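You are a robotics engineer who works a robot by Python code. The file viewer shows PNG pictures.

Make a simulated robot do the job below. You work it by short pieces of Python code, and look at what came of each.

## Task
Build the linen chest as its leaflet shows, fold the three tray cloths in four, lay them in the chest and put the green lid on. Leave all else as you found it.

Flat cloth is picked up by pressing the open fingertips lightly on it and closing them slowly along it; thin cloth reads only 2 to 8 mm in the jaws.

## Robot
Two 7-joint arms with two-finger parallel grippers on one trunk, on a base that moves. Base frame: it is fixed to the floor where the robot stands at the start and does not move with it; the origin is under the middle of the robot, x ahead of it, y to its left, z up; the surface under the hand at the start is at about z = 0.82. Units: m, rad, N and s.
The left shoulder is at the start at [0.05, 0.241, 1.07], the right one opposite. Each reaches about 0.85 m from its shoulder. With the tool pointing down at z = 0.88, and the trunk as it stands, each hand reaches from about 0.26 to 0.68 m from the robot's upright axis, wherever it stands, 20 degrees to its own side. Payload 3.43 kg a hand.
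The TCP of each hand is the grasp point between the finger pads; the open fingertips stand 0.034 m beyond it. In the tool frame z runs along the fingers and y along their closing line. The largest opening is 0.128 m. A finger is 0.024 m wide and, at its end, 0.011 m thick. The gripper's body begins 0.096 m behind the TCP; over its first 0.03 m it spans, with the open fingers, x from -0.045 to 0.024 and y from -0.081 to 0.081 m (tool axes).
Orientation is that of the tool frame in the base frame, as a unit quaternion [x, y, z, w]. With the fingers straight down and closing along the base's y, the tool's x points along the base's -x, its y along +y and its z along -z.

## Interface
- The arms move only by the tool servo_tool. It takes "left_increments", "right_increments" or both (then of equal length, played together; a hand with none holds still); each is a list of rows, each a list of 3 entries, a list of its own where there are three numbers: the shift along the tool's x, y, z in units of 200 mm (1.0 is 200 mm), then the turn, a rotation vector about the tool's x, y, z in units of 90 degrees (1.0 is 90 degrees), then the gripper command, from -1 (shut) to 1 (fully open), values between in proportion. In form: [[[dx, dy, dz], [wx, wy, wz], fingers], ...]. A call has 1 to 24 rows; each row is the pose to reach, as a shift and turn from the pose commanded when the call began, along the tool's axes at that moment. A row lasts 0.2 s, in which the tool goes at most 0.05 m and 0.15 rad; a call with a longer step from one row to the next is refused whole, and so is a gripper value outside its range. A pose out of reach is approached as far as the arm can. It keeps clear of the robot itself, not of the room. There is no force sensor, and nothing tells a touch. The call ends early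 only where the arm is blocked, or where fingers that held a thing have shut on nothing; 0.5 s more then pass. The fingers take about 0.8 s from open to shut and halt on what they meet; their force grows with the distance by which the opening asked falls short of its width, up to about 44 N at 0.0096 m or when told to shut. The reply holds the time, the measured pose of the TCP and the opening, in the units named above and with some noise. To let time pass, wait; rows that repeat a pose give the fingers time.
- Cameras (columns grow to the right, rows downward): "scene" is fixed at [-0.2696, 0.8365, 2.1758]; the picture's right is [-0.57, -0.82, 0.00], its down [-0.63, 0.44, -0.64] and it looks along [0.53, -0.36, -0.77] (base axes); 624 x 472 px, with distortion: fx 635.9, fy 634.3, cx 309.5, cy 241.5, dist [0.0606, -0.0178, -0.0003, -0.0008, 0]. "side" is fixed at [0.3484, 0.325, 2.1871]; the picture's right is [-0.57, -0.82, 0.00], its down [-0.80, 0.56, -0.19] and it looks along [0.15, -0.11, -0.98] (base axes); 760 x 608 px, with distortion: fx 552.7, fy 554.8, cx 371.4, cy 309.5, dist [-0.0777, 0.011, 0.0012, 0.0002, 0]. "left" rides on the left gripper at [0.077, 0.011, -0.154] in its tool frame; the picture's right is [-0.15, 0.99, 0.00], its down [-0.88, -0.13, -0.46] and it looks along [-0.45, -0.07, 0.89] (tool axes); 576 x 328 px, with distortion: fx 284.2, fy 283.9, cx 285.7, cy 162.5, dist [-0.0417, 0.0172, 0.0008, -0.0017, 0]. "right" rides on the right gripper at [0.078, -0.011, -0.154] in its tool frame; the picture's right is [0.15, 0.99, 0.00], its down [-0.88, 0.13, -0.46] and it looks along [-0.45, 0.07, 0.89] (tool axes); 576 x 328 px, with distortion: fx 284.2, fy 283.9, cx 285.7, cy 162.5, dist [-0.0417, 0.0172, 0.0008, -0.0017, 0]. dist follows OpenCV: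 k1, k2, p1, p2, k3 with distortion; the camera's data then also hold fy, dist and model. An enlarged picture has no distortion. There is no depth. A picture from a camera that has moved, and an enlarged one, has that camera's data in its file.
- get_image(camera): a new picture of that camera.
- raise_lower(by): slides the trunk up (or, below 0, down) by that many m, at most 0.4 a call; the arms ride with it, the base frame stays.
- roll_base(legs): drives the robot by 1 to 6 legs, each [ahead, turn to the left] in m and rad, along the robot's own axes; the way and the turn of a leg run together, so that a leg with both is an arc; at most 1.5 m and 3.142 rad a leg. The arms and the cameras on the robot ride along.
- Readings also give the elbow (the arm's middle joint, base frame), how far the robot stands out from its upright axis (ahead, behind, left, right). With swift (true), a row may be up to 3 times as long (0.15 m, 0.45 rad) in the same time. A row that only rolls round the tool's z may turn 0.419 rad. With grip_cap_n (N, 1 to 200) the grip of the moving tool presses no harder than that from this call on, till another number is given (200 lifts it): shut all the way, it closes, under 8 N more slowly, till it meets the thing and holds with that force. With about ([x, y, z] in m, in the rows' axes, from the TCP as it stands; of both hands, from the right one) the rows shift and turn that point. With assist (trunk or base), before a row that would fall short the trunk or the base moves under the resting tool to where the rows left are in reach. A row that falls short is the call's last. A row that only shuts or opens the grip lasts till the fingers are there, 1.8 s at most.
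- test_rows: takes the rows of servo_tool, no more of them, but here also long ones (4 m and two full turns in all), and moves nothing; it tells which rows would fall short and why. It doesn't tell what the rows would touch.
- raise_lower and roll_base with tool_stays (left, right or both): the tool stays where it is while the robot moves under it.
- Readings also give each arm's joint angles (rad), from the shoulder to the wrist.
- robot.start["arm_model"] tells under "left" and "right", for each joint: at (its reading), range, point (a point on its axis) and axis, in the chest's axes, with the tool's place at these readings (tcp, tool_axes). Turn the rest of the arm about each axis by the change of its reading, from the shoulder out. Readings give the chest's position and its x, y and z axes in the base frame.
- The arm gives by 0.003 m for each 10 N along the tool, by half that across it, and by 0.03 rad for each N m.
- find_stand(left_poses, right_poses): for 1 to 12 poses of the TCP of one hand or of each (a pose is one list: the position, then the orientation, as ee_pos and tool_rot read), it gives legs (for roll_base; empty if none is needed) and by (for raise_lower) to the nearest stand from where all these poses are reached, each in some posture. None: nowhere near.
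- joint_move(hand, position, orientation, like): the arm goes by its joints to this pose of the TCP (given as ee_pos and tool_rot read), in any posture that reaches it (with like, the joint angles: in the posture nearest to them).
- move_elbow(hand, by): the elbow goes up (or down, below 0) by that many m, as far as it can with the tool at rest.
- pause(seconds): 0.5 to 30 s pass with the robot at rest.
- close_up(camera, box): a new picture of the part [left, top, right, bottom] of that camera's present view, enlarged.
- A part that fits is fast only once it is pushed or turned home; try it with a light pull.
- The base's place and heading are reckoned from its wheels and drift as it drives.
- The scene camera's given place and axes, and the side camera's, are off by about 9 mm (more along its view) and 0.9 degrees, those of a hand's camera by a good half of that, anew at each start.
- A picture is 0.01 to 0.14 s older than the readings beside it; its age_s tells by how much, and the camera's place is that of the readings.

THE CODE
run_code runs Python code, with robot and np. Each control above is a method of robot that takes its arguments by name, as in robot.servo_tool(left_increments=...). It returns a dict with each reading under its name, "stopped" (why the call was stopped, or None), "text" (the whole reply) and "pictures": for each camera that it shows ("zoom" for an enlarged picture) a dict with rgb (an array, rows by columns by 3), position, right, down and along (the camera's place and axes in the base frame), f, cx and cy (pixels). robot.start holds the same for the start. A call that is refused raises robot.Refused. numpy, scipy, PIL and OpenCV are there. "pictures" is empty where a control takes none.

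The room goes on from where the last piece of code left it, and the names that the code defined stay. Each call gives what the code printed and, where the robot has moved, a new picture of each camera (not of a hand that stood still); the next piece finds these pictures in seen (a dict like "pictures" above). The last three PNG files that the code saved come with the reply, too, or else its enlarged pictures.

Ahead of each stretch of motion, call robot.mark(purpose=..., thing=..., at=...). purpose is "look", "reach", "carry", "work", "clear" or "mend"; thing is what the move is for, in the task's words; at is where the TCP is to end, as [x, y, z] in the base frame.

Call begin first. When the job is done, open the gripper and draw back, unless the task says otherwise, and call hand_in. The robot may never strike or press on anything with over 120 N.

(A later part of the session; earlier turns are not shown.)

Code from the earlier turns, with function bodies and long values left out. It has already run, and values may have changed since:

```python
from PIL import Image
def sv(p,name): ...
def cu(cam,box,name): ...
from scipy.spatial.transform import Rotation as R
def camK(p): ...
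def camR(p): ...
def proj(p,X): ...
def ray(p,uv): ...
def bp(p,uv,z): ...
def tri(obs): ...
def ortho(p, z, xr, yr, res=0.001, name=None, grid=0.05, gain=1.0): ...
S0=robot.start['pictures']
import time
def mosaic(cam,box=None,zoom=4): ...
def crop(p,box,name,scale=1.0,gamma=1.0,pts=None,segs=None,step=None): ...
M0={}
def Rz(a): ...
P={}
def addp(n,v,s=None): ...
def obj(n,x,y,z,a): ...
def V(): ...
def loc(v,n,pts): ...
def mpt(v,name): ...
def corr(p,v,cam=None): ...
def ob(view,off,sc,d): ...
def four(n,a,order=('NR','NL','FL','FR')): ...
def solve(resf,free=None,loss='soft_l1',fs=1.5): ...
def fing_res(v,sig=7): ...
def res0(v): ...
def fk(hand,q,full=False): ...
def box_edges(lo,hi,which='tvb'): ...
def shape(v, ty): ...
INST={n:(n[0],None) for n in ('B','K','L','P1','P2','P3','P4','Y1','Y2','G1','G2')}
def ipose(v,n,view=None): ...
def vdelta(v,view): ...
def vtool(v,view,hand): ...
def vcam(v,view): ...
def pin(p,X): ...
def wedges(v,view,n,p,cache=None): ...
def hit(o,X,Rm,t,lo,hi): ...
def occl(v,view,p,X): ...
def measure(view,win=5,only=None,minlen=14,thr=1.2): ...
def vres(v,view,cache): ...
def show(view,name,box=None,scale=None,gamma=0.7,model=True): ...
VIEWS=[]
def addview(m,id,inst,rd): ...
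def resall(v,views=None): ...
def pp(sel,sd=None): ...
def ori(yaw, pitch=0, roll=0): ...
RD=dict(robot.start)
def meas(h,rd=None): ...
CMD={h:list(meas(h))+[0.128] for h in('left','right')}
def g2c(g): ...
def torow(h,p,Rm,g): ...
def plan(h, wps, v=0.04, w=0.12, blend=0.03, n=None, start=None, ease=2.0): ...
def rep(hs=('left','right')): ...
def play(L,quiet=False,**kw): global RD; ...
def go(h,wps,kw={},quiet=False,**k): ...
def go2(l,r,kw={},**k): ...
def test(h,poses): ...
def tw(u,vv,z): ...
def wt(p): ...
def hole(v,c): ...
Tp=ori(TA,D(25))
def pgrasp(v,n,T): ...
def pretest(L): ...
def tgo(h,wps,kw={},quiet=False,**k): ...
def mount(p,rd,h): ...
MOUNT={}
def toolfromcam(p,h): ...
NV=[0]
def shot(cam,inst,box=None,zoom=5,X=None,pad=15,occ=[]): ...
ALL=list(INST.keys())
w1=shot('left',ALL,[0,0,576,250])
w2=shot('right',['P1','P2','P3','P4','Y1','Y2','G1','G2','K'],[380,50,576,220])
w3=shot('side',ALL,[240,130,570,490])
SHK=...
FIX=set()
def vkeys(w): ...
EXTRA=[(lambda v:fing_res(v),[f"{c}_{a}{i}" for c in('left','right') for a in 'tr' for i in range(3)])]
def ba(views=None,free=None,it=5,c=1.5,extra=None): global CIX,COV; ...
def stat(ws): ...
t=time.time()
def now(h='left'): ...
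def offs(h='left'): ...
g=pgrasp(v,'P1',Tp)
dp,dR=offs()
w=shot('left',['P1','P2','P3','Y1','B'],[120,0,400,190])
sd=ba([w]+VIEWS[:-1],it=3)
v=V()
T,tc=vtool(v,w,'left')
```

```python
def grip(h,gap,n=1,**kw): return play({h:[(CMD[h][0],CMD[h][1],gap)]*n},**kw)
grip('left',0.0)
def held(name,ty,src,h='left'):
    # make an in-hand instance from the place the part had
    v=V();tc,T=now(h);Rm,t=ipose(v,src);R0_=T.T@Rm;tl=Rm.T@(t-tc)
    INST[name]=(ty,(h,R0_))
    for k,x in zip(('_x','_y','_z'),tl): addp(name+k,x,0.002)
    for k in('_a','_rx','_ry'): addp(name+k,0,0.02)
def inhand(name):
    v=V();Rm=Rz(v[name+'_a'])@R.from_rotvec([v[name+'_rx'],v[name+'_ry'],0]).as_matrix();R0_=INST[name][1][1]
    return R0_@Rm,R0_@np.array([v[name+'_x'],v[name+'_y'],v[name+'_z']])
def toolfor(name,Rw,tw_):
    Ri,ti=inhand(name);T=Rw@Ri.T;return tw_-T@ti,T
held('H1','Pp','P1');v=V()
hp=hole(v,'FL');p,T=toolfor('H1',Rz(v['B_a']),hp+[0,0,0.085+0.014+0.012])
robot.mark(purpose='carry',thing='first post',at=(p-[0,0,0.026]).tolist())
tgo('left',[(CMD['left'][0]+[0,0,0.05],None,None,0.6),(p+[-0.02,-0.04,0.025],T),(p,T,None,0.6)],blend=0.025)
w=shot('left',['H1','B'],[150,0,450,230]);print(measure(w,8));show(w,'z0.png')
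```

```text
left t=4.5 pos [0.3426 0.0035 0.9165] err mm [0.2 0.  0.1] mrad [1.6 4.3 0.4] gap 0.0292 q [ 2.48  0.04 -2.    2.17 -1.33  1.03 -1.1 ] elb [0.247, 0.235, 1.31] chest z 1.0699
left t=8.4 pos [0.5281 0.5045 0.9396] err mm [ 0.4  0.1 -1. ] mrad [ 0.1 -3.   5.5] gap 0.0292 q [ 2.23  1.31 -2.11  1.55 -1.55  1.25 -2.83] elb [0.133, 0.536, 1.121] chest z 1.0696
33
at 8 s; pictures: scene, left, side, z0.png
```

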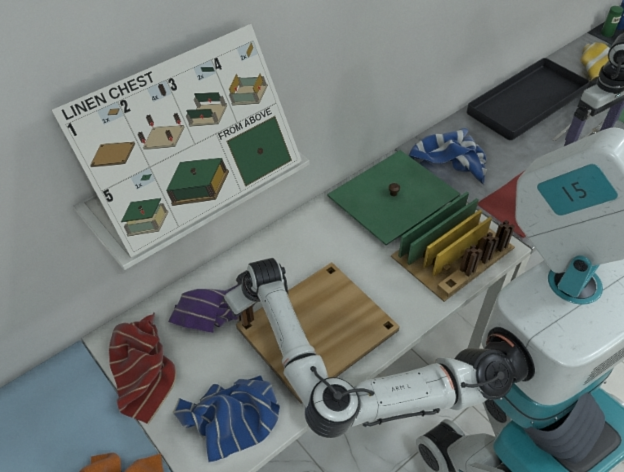

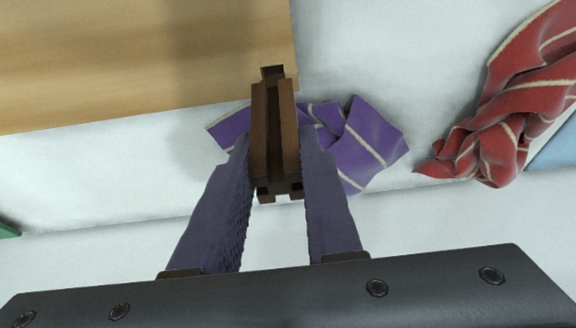

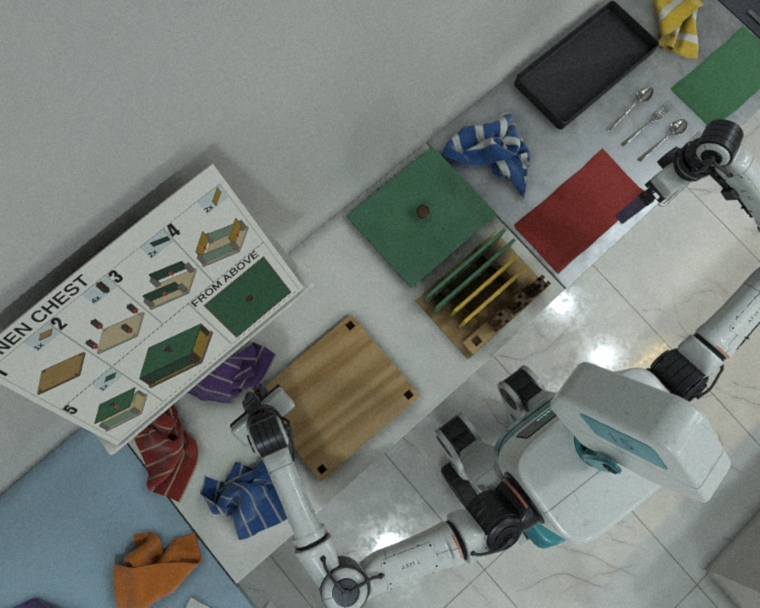

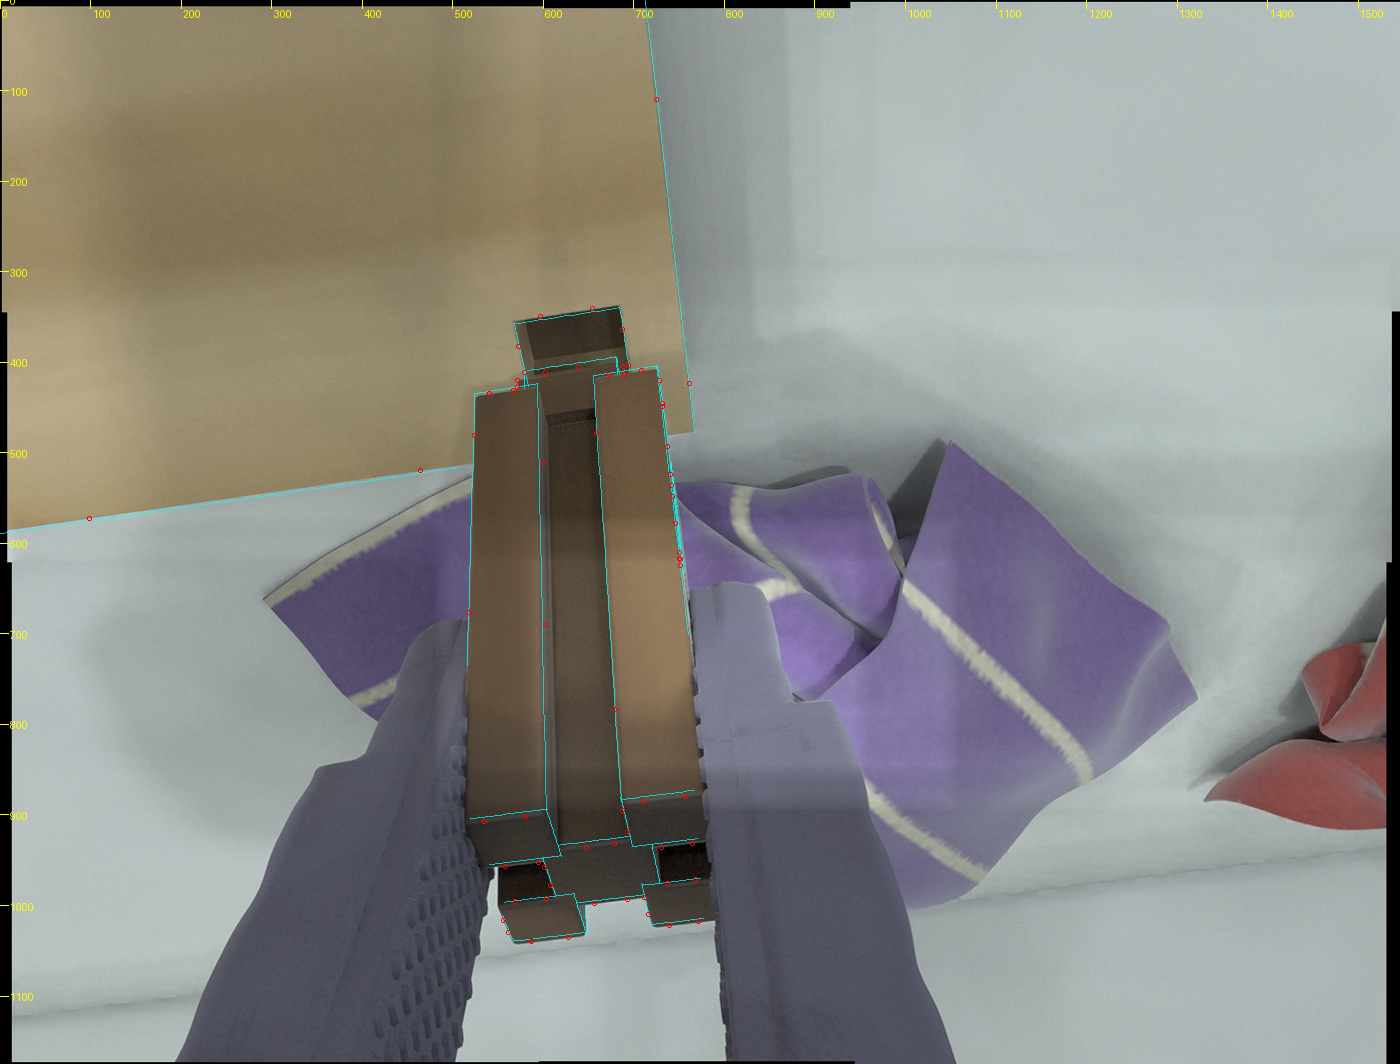

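```python
P['P_pw'][0]=P['P_pw'][2]=0.018;P['P_ph'][0]=P['P_ph'][2]=0.0115
ws=shot('scene',['H1','B'],X=[hp,hp+[0,0,.12]],zoom=6,pad=20)
measure(w,5);measure(ws,5)
sd=ba(it=4);measure(w,3);measure(ws,3);sd=ba(it=3);stat([w,ws]);pp(lambda k:k[:2] in('H1','B_','P_') or k.startswith(w['id']) or k[:4]=='left',sd)
def rel_post(name,w,c):
    v=V();Rm,t=ipose(v,name,w);bot=t+Rm@[0,0,-v['P_h']-v['P_ph']];e=bot-hole(v,c);return e,R.from_matrix(Rm@Rz(v['B_a']).T).as_rotvec()
print(rel_post('H1',w,'FL'),rel_post('H1',ws,'FL'))
show(w,'z0.png',[480,300,800,520],model=False,gamma=0.5);show(w,'z1.png',[480,300,800,520],gamma=0.5);show(ws,'z2.png')
```

```text
[('v5left', 34, 0.67), ('v6scene', 14, 0.29)]
left_t0=0.0058(0.4)  left_r0=0.0004(0.9)  left_t1=-0.0028(0.4)  left_r1=0.0064(1.0)  left_t2=0.0058(0.7)  left_r2=0.0011(0.9)  B_x=0.4368(0.6)  B_y=0.3607(0.4)  B_z=0.8392(0.6)  B_a=0.0886(0.7)  B_lx=0.2600(0.1)  B_ly=0.3100(0.1)  B_hx=0.1100(0.0)  B_hy=0.1350(0.0)  B_w=0.0188(0.0)  P_w=0.0297(0.0)  P_s=0.0090(0.0)  P_c=0.0140(0.0)  P_h=0.0846(0.1)  B_t=0.0150  P_pw=0.0180(0.2)  P_ph=0.0117(0.2)  H1_x=0.0078(0.6)  H1_y=-0.0002(0.4)  H1_z=0.0094(0.6)  H1_a=-0.0042(2.4)  H1_rx=-0.0004(1.1)  H1_ry=0.0059(1.8)  v5left_d0=0.0005(0.3)  v5left_d1=0.0001(0.2)  v5left_d2=0.0001(0.4)  v5left_d3=-0.0001(1.3)  v5left_d4=-0.0006(1.4)  v5left_d5=0.0002(1.1)
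(array([ 0.0014, -0.    ,  0.0136]), array([-0.0005,  0.0029,  0.0003])) (array([0.0011, 0.    , 0.0136]), array([-0.0008,  0.0028,  0.0012]))
at 8 s; pictures: z0.png, z1.png, z2.png
```

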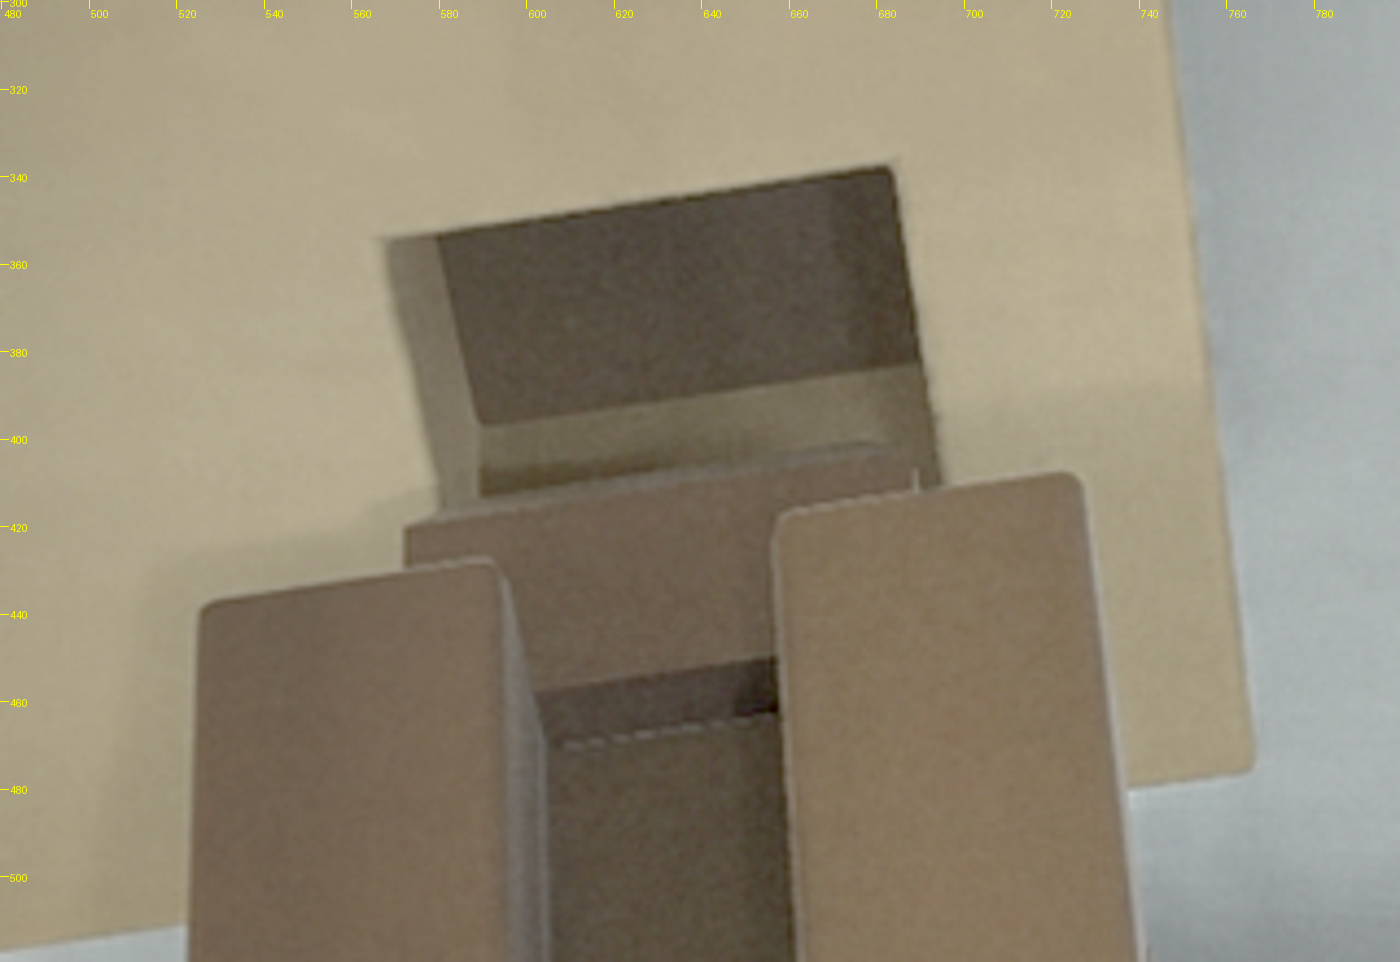

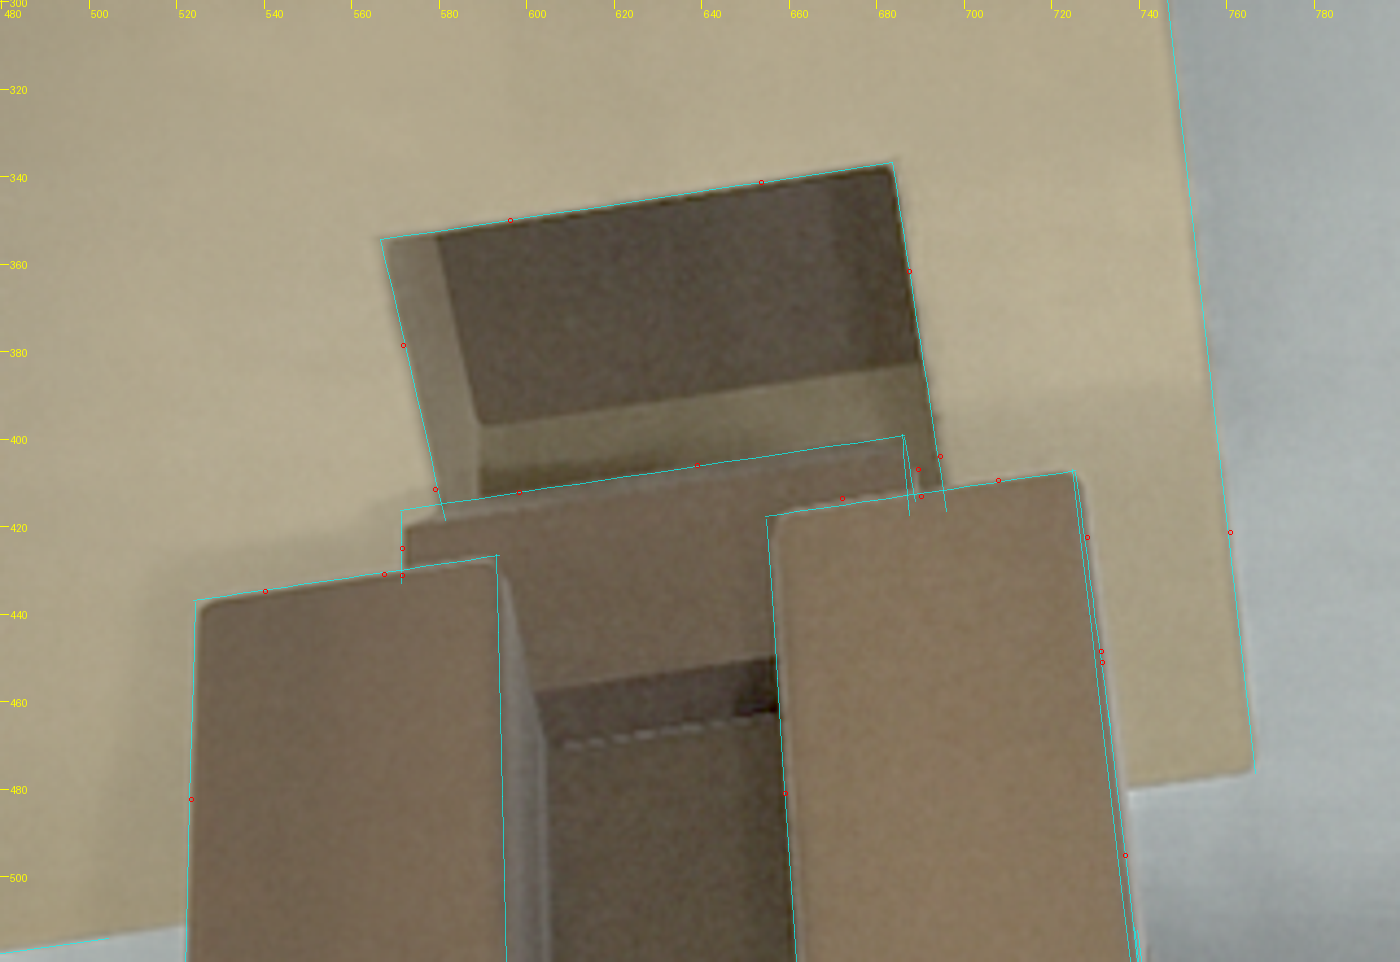

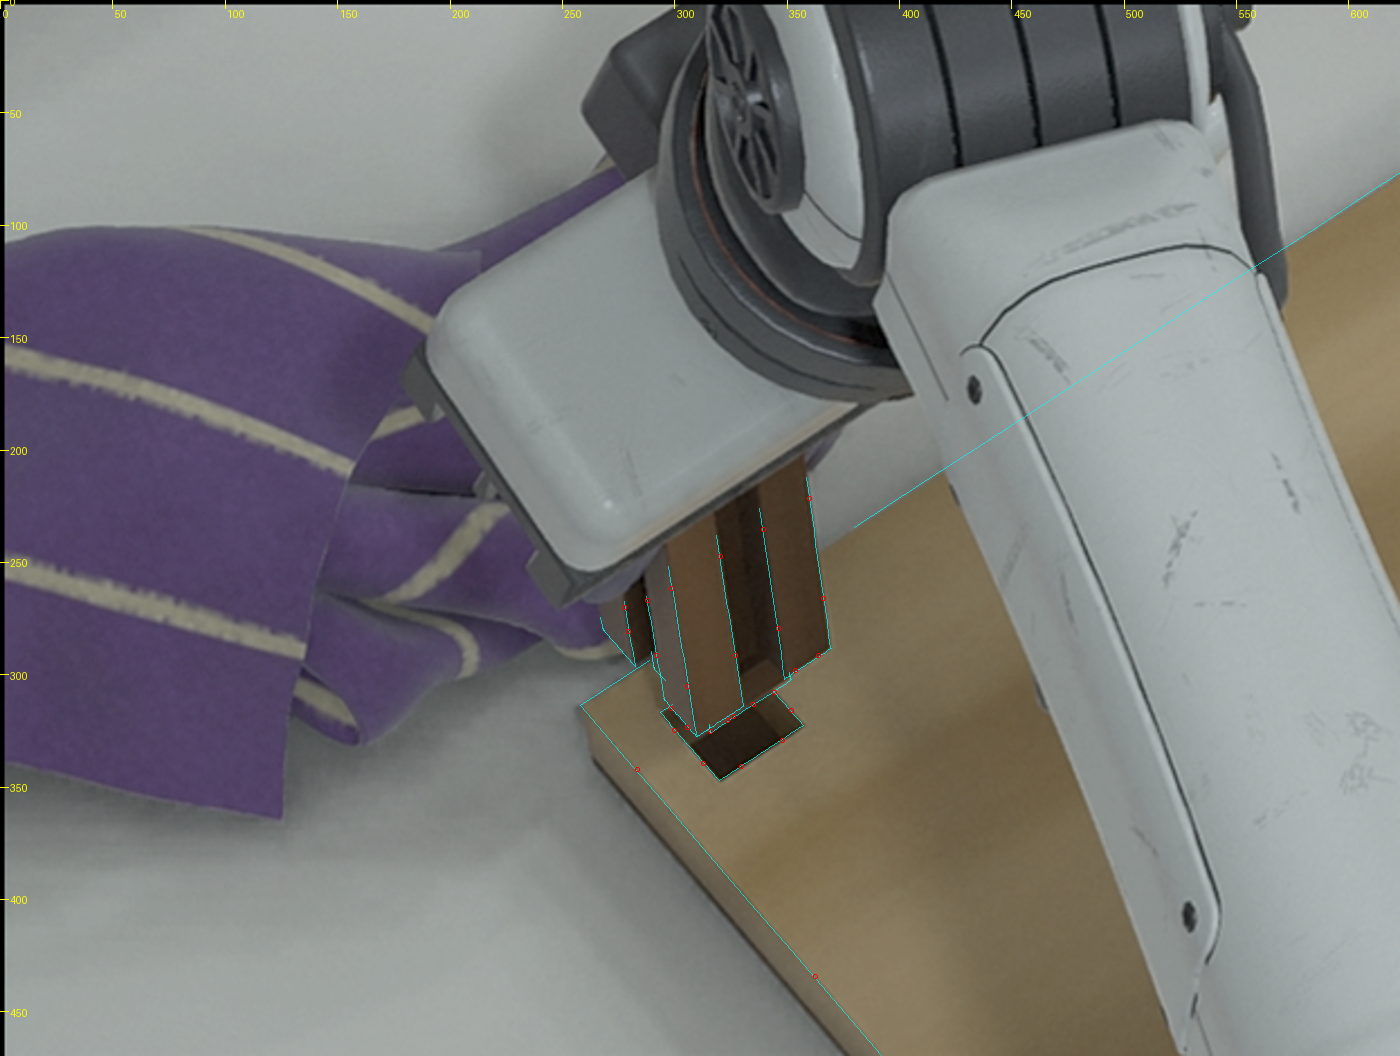

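```python
def fixed(h,pivot,e,rv):
    # commanded pose after undoing error e (m) and rv (rad, about pivot)
    dR=R.from_rotvec(-np.array(rv)).as_matrix();return pivot+dR@(CMD[h][0]-pivot)-np.array(e),dR@CMD[h][1]
e,rv=rel_post('H1',w,'FL');v=V();tip=hole(v,'FL')+e
p,T=fixed('left',tip,[e[0]-0.0001,e[1],0],rv)
pseat=p-[0,0,e[2]+v['P_ph']];print(pseat)
tgo('left',[(p-[0,0,e[2]-0.004],T),(pseat+[0,0,0.003],T,None,0.5)],v=0.008,blend=0.002)
dp,dR=offs();print(dp,R.from_matrix(dR).as_rotvec())
w=shot('left',['H1','B'],[220,40,340,215]);measure(w,5);ba([w],free=lambda k:k.startswith(w['id']) or k[:2]=='H1',it=3);print(rel_post('H1',w,'FL'));show(w,'z0.png')
```

```text
[0.5262 0.5044 0.9152]
left t=9.9 pos [0.5264 0.5046 0.918 ] err mm [ 0.2  0.2 -0.2] mrad [-0.4 -4.  -2.5] gap 0.0292 q [ 2.19  1.33 -2.12  1.58 -1.57  1.2  -2.82] elb [0.129, 0.538, 1.113] chest z 1.0696
[-0.0001  0.0003 -0.0002] [-0.     -0.0046 -0.003 ]
(array([ 0.0001, -0.    , -0.0076]), array([-0.0008, -0.0028, -0.0067]))
at 10 s; pictures: scene, left, side, z0.png
```

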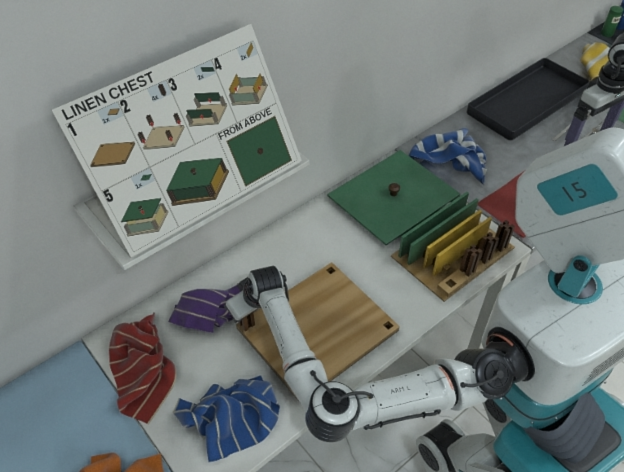

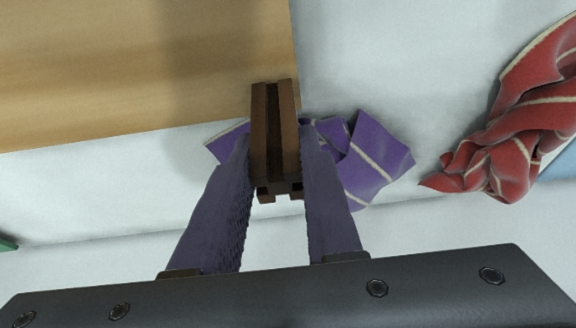

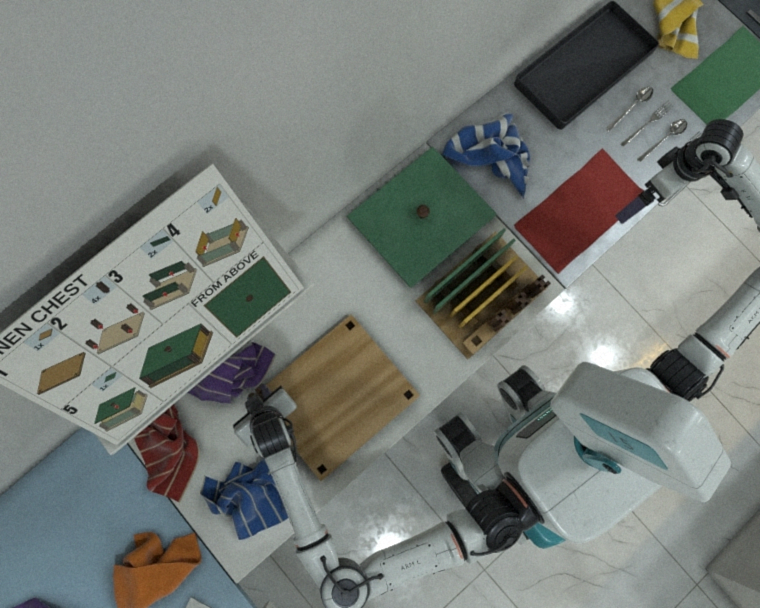

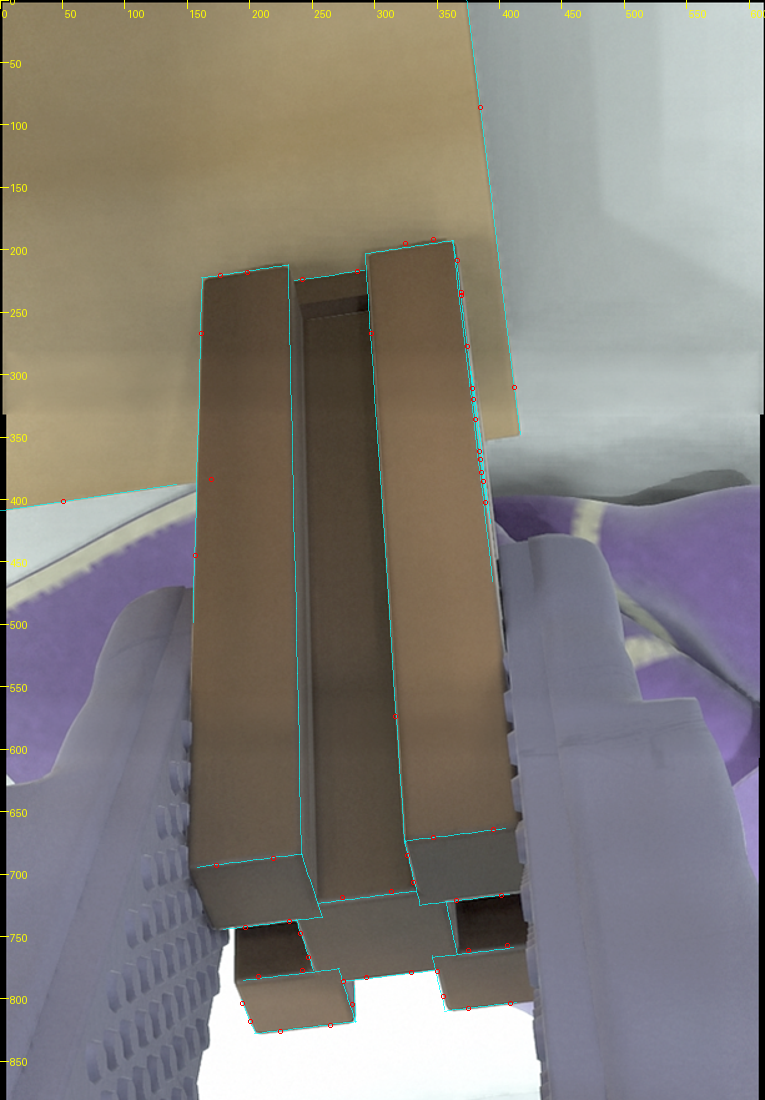

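```python
robot.mark(purpose='work',thing='first post',at=(CMD['left'][0]-[0,0,0.004]).tolist())
pin0=CMD['left'][0].copy()
tgo('left',[(pin0-[0,0,0.0115],None)],v=0.004)
dp,dR=offs();print(dp,R.from_matrix(dR).as_rotvec())
w=shot('left',['H1','B'],[220,40,340,215]);measure(w,10);ba([w],free=lambda k:k.startswith(w['id']) or k[:2]=='H1',it=3);measure(w,4);ba([w],free=lambda k:k.startswith(w['id']) or k[:2]=='H1',it=3);print(rel_post('H1',w,'FL'));pp(lambda k:k.startswith(w['id']) or k[:2]=='H1');show(w,'z0.png')
```

```text
left t=11.0 pos [0.5263 0.5038 0.9141] err mm [ 0.1 -0.6  7.4] mrad [-0.2 -7.9 -2.5] gap 0.0292 q [ 2.18  1.34 -2.12  1.58 -1.57  1.19 -2.82] elb [0.129, 0.539, 1.112] chest z 1.0698
[-0.0002 -0.0006  0.0074] [ 0.0015 -0.0072 -0.0031]
(array([ 0.0002, -0.0006, -0.0115]), array([ 0.0008, -0.006 , -0.0089]))
H1_x=0.0077  H1_y=-0.0002  H1_z=0.0095  H1_a=-0.0052  H1_rx=-0.0011  H1_ry=0.0043  v8left_d0=0.0005  v8left_d1=0.0000  v8left_d2=0.0003  v8left_d3=0.0002  v8left_d4=-0.0001  v8left_d5=-0.0002
at 11 s; pictures: scene, left, side, z0.png
```

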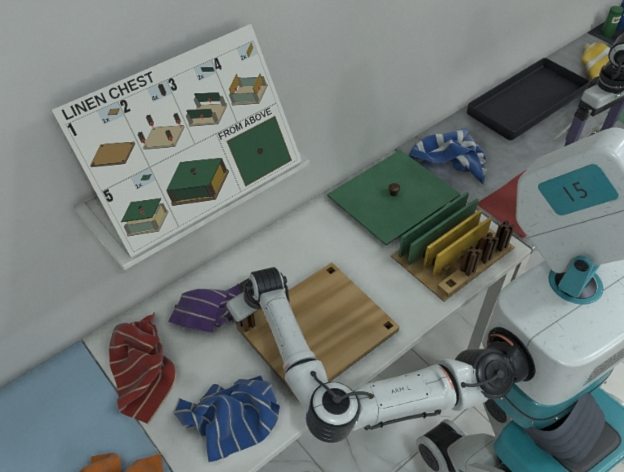

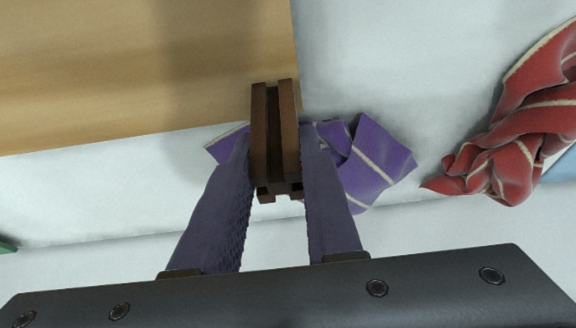

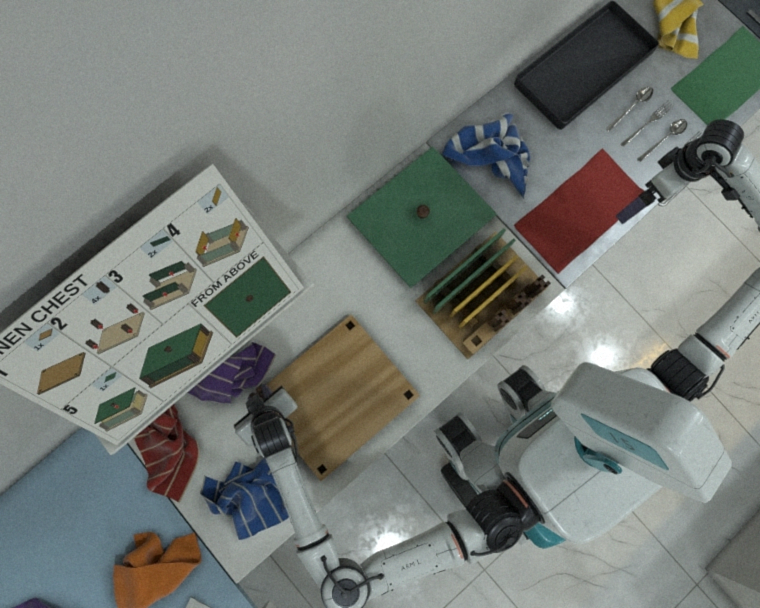

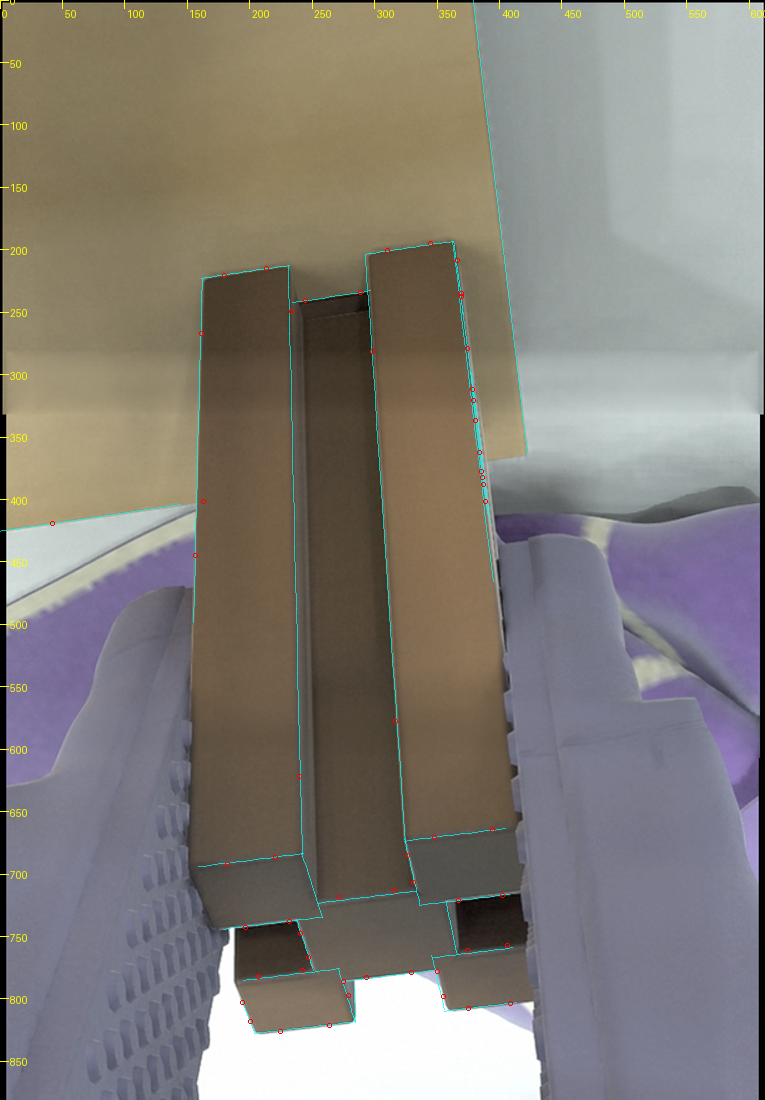

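```python
zseat=now()[0][2];p=CMD['left'][0].copy();p[2]=zseat+0.003
tgo('left',[(p,None)],v=0.005)
dp,dR=offs();print(dp,R.from_matrix(dR).as_rotvec(), now()[0][2]-zseat)
wpress=w
w=shot('left',['H1','B'],[220,40,340,215]);measure(w,10);ba([w],free=lambda k:k.startswith(w['id']) or k[:2]=='H1',it=3);measure(w,4);ba([w],free=lambda k:k.startswith(w['id']) or k[:2]=='H1',it=3);print(rel_post('H1',w,'FL'));pp(lambda k:k.startswith(w['id']) or k[:2]=='H1')
def side_by_side(ims,name):
    I=Image.new('RGB',(sum(i.width for i in ims),max(i.height for i in ims)));x=0
    for i in ims: I.paste(i,(x,0));x+=i.width
    I.save(name)
side_by_side([crop(x,[130,150,450,450],None,2,0.6) for x in(wpress,w)],'z0.png')
```

```text
left t=12.1 pos [0.5261 0.5048 0.9164] err mm [-0.1  0.4 -0.7] mrad [-0.4 -4.  -2.5] gap 0.0292 q [ 2.18  1.34 -2.11  1.58 -1.57  1.2  -2.82] elb [0.129, 0.539, 1.112] chest z 1.0695
[-0.0004  0.0004 -0.0007] [ 0.     -0.0031 -0.0026] 0.002251040541583982
(array([-0.0002,  0.0001, -0.0093]), array([-0.0008, -0.0016, -0.0076]))
H1_x=0.0076  H1_y=-0.0002  H1_z=0.0095  H1_a=-0.0039  H1_rx=-0.0012  H1_ry=0.0047  v9left_d0=0.0008  v9left_d1=-0.0002  v9left_d2=0.0003  v9left_d3=0.0003  v9left_d4=-0.0001  v9left_d5=-0.0007
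at 12 s; pictures: scene, side, z0.png
```

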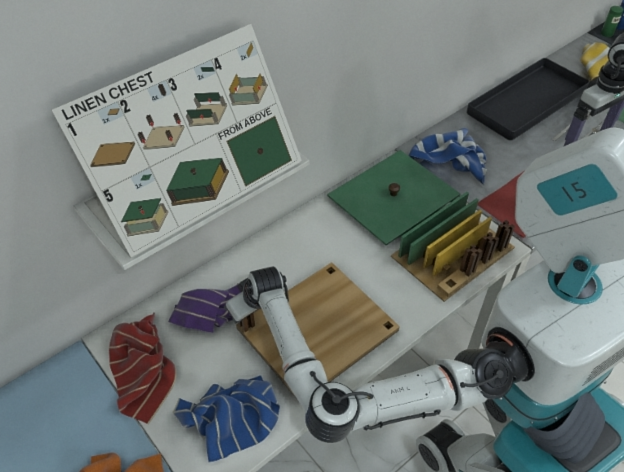

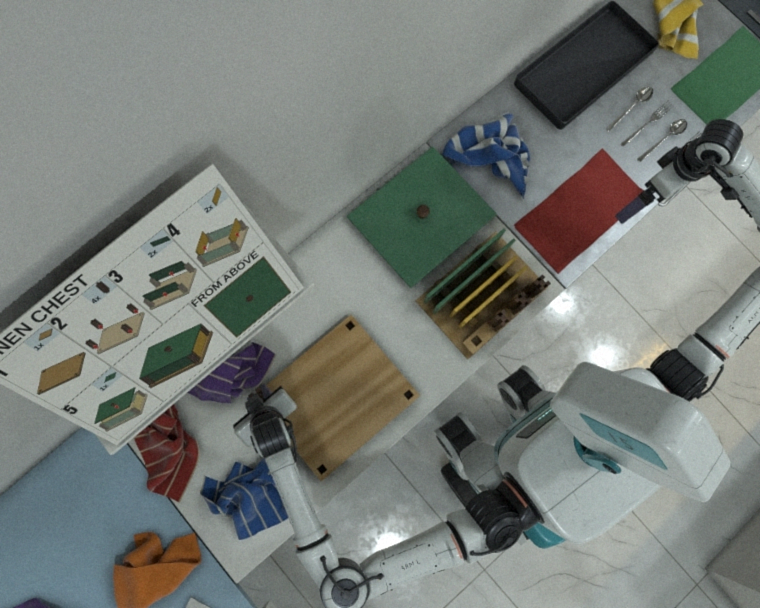

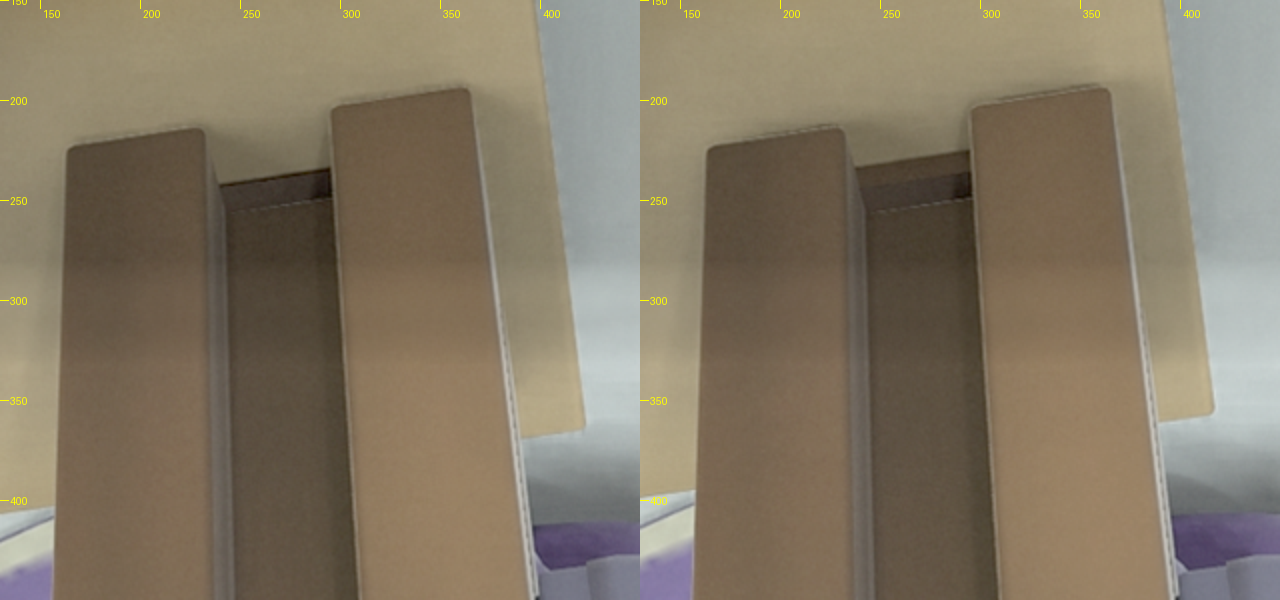

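```python
robot.mark(purpose='work',thing='first post',at=[0.5262,0.5044,zseat])
pb=CMD['left'][0].copy();pb[2]=zseat;T=Rz(0.004)@CMD['left'][1]
tgo('left',[(pb+[0,0,0.018],T)],v=0.008,quiet=True)
L=plan('left',[(pb+[0,0,0.002],T),(pb+[0.002,0,-0.0135],T,None,0.7)],v=0.006,blend=0.001);L+=[L[-1]]*2
play({'left':L})
dp,dR=offs();print(dp,R.from_matrix(dR).as_rotvec(), now()[0][2]-zseat)
def look_post(H,c):
    w=shot('left',[H,'B'],[220,40,340,215]);fr=lambda k:k.startswith(w['id']) or k[:len(H)+1]==H+'_'
    measure(w,10);ba([w],free=fr,it=3);measure(w,4);ba([w],free=fr,it=3);print(rel_post(H,w,c));return w
wp2=look_post('H1','FL');pp(lambda k:k[:2]=='H1')
side_by_side([crop(x,[130,150,450,450],None,2,0.6) for x in(wpress,wp2)],'z0.png')
```

```text
left t=15.4 pos [0.5268 0.5041 0.9139] err mm [-1.4 -0.3 13.3] mrad [ 4.  -1.8  0.7] gap 0.0292 q [ 2.15  1.33 -2.1   1.57 -1.58  1.2  -2.81] elb [0.132, 0.538, 1.111] chest z 1.0697
[-0.0015 -0.0003  0.0131] [ 0.0033 -0.002  -0.0003] -0.0003969062073558849
(array([ 0.0002,  0.    , -0.0118]), array([ 0.0036,  0.0037, -0.0032]))
H1_x=0.0078  H1_y=-0.0002  H1_z=0.0095  H1_a=-0.0064  H1_rx=0.0004  H1_ry=0.0090
at 15 s; pictures: scene, side, z0.png
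```

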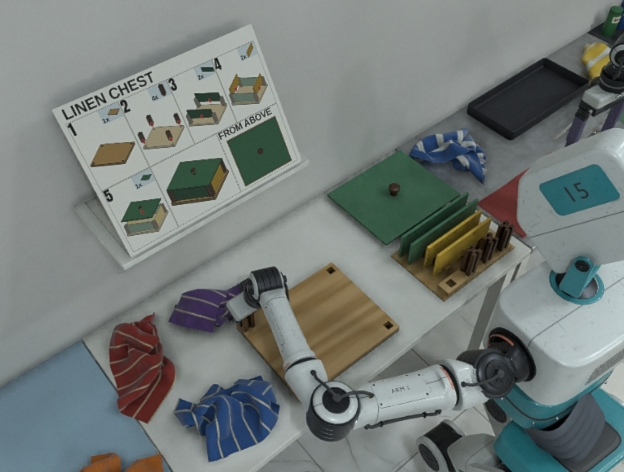

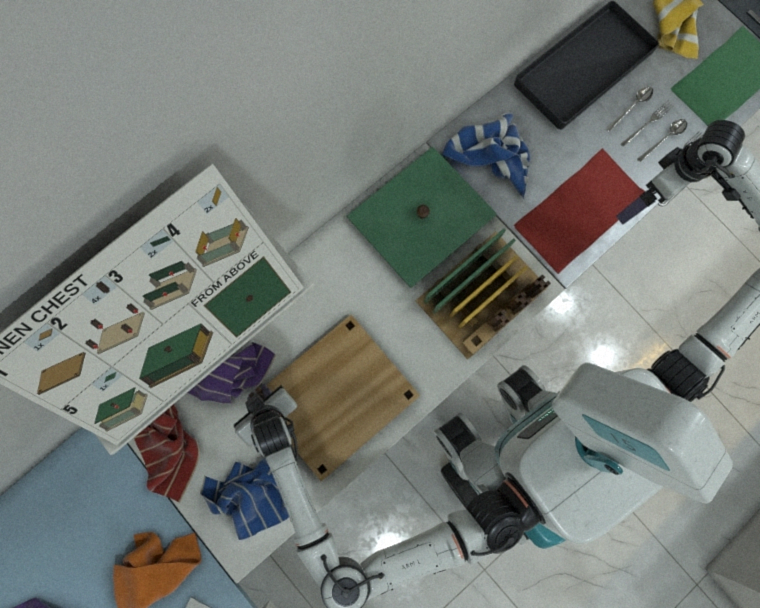

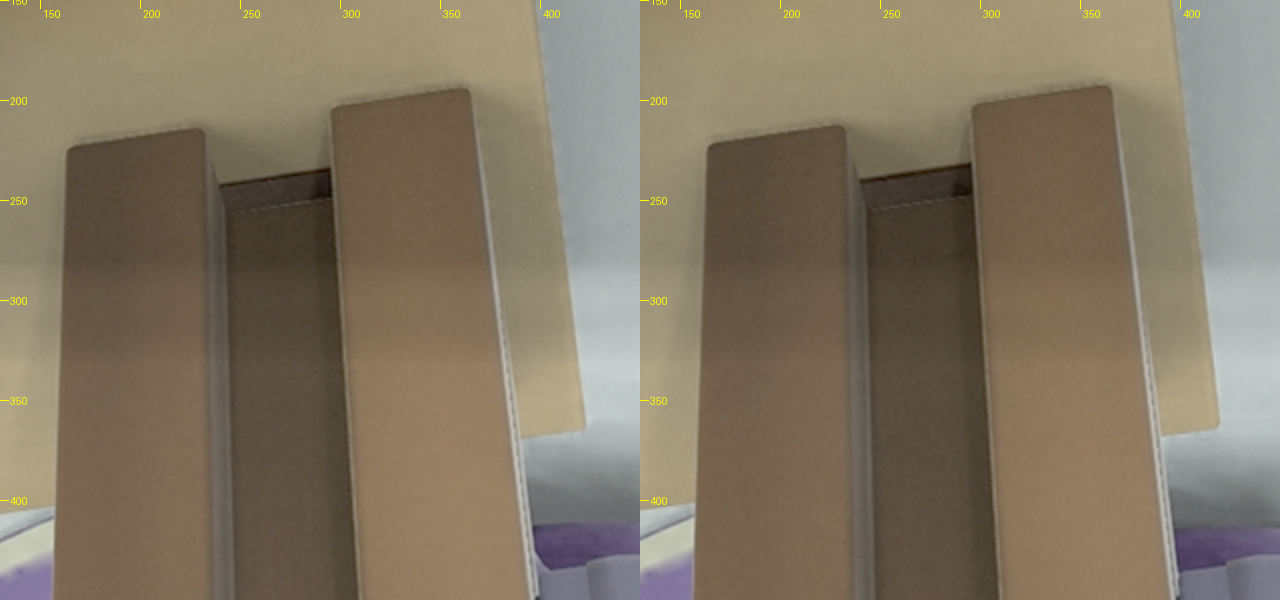

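```python
tgo('left',[(pb+[0,0,0.0022],None)],v=0.006)
dp,dR=offs();print(dp,R.from_matrix(dR).as_rotvec(), now()[0][2]-zseat)
wl2=look_post('H1','FL')
side_by_side([crop(x,[130,150,450,450],None,2,0.6) for x in(wp2,wl2)],'z0.png')
```

```text
left t=16.9 pos [0.5264 0.5039 0.9155] err mm [ 0.2 -0.5 -0.8] mrad [ 0.2 -4.  -0.2] gap 0.0292 q [ 2.15  1.34 -2.09  1.58 -1.58  1.21 -2.81] elb [0.129, 0.539, 1.11] chest z 1.0695
[ 0.0001 -0.0004 -0.0008] [ 0.0006 -0.0039  0.0001] 0.0013534463788126283
(array([-0.0001, -0.0003, -0.0102]), array([ 0.0011,  0.0028, -0.0022]))
at 17 s; pictures: scene, side, z0.png
```

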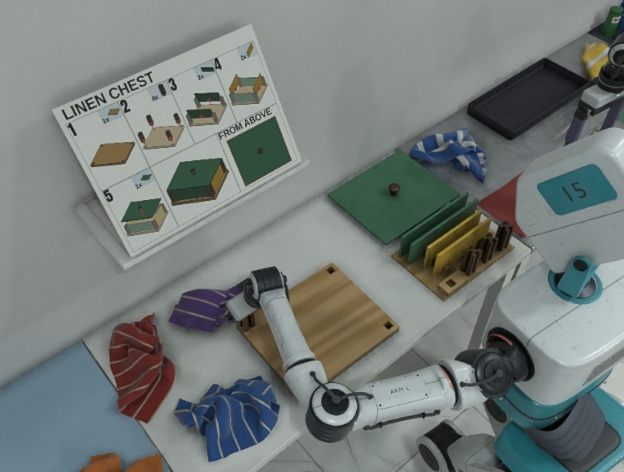

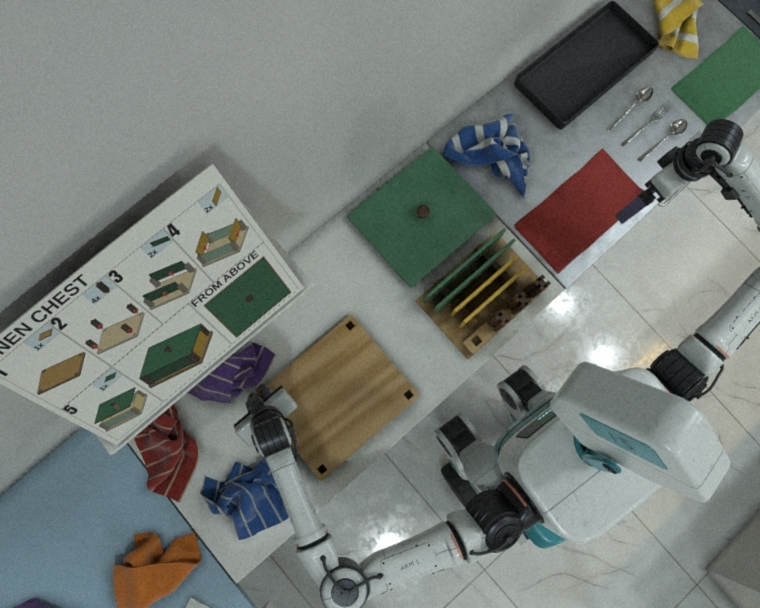

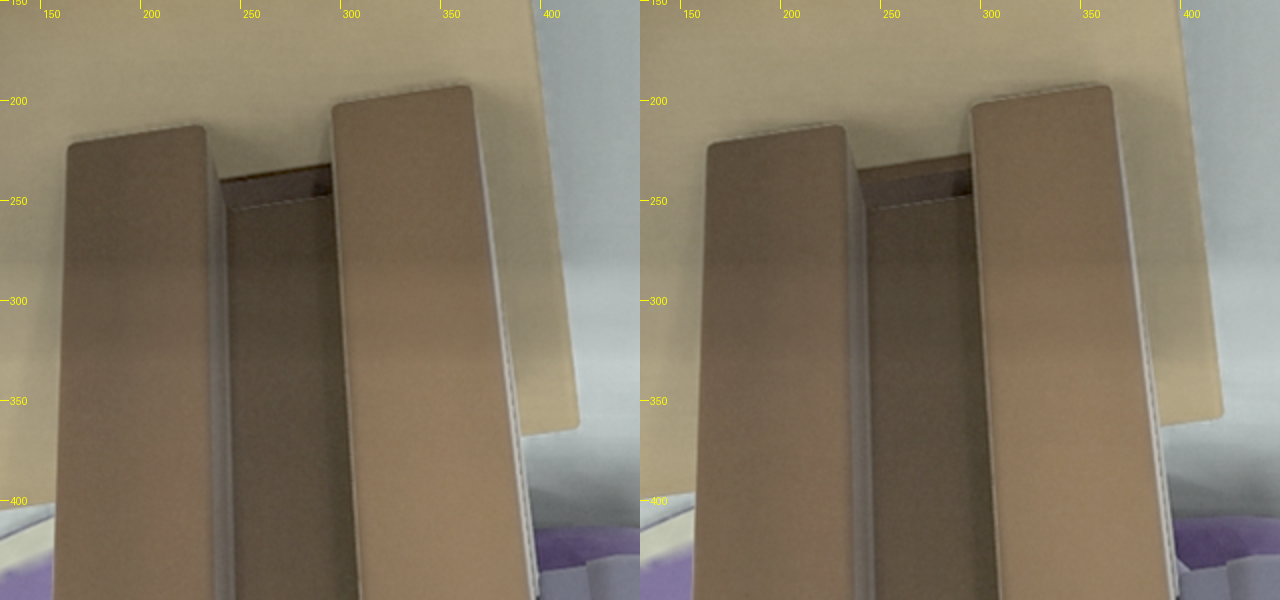

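```python
def setdown_release(pb,name,H,c,depth=0.004):
    tgo('left',[(pb-[0,0,depth],None)],v=0.006,quiet=True)
tgo('left',[(pb-[0,0,0.002],None)],v=0.005,quiet=True)
robot.mark(purpose='clear',thing='first post',at=(pb+[0,0,0.06]).tolist())
grip('left',0.044)
v=V();hp=hole(v,'FL');INST['QFL']=('P',None);obj('QFL',hp[0],hp[1],hp[2]+v['P_h'],v['B_a'])
robot.mark(purpose='reach',thing='second post',at=pgrasp(v,'P2',Tp).tolist())
g=pgrasp(v,'P2',Tp)
tgo('left',[(pb+[-0.008,0,0.065],Tp,None,0.7),(g+[0.01,0.02,0.075],Tp),(g+[0,0,0.045],Tp,None,0.7),(g,Tp,None,0.5)],blend=0.02)
def check_grasp(n,others):
    w=shot('left',[n]+others,[170,40,350,215]);fr=lambda k:k.startswith(w['id'])
    measure(w,7);ba([w],free=fr,it=3);measure(w,3);ba([w],free=fr,it=2);v=V();T,tc=vtool(v,w,'left');print('in tool',T.T@(ipose(v,n)[1]-tc));pp(fr);stat([w]);return w
w=check_grasp('P2',['P3','Y1'])
```

```text
left t=18.4 pos [0.5254 0.5047 0.912 ] err mm [-0.8  0.3 -0.1] mrad [3.9 2.1 0.7] gap 0.0442 q [ 2.15  1.34 -2.09  1.58 -1.59  1.21 -2.81] elb [0.13, 0.539, 1.1101] chest z 1.0696
left t=23.2 pos [ 0.3487 -0.0607  0.9165] err mm [-0.2 -0.4 -0.1] mrad [ 0.3  0.3 -2. ] gap 0.0442 q [ 2.24 -0.08 -1.82  1.95 -1.43  1.28 -1.08] elb [0.294, 0.198, 1.257] chest z 1.0694
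in tool [-0.0111  0.0003 -0.0052]
v12left_d0=-0.0006  v12left_d1=0.0000  v12left_d2=0.0004  v12left_d3=0.0003  v12left_d4=-0.0004  v12left_d5=0.0001
[('v12left', 43, 0.91)]
at 23 s; pictures: scene, left, side, 294_zoom.png, 295_zoom.png, 296_zoom.png
```

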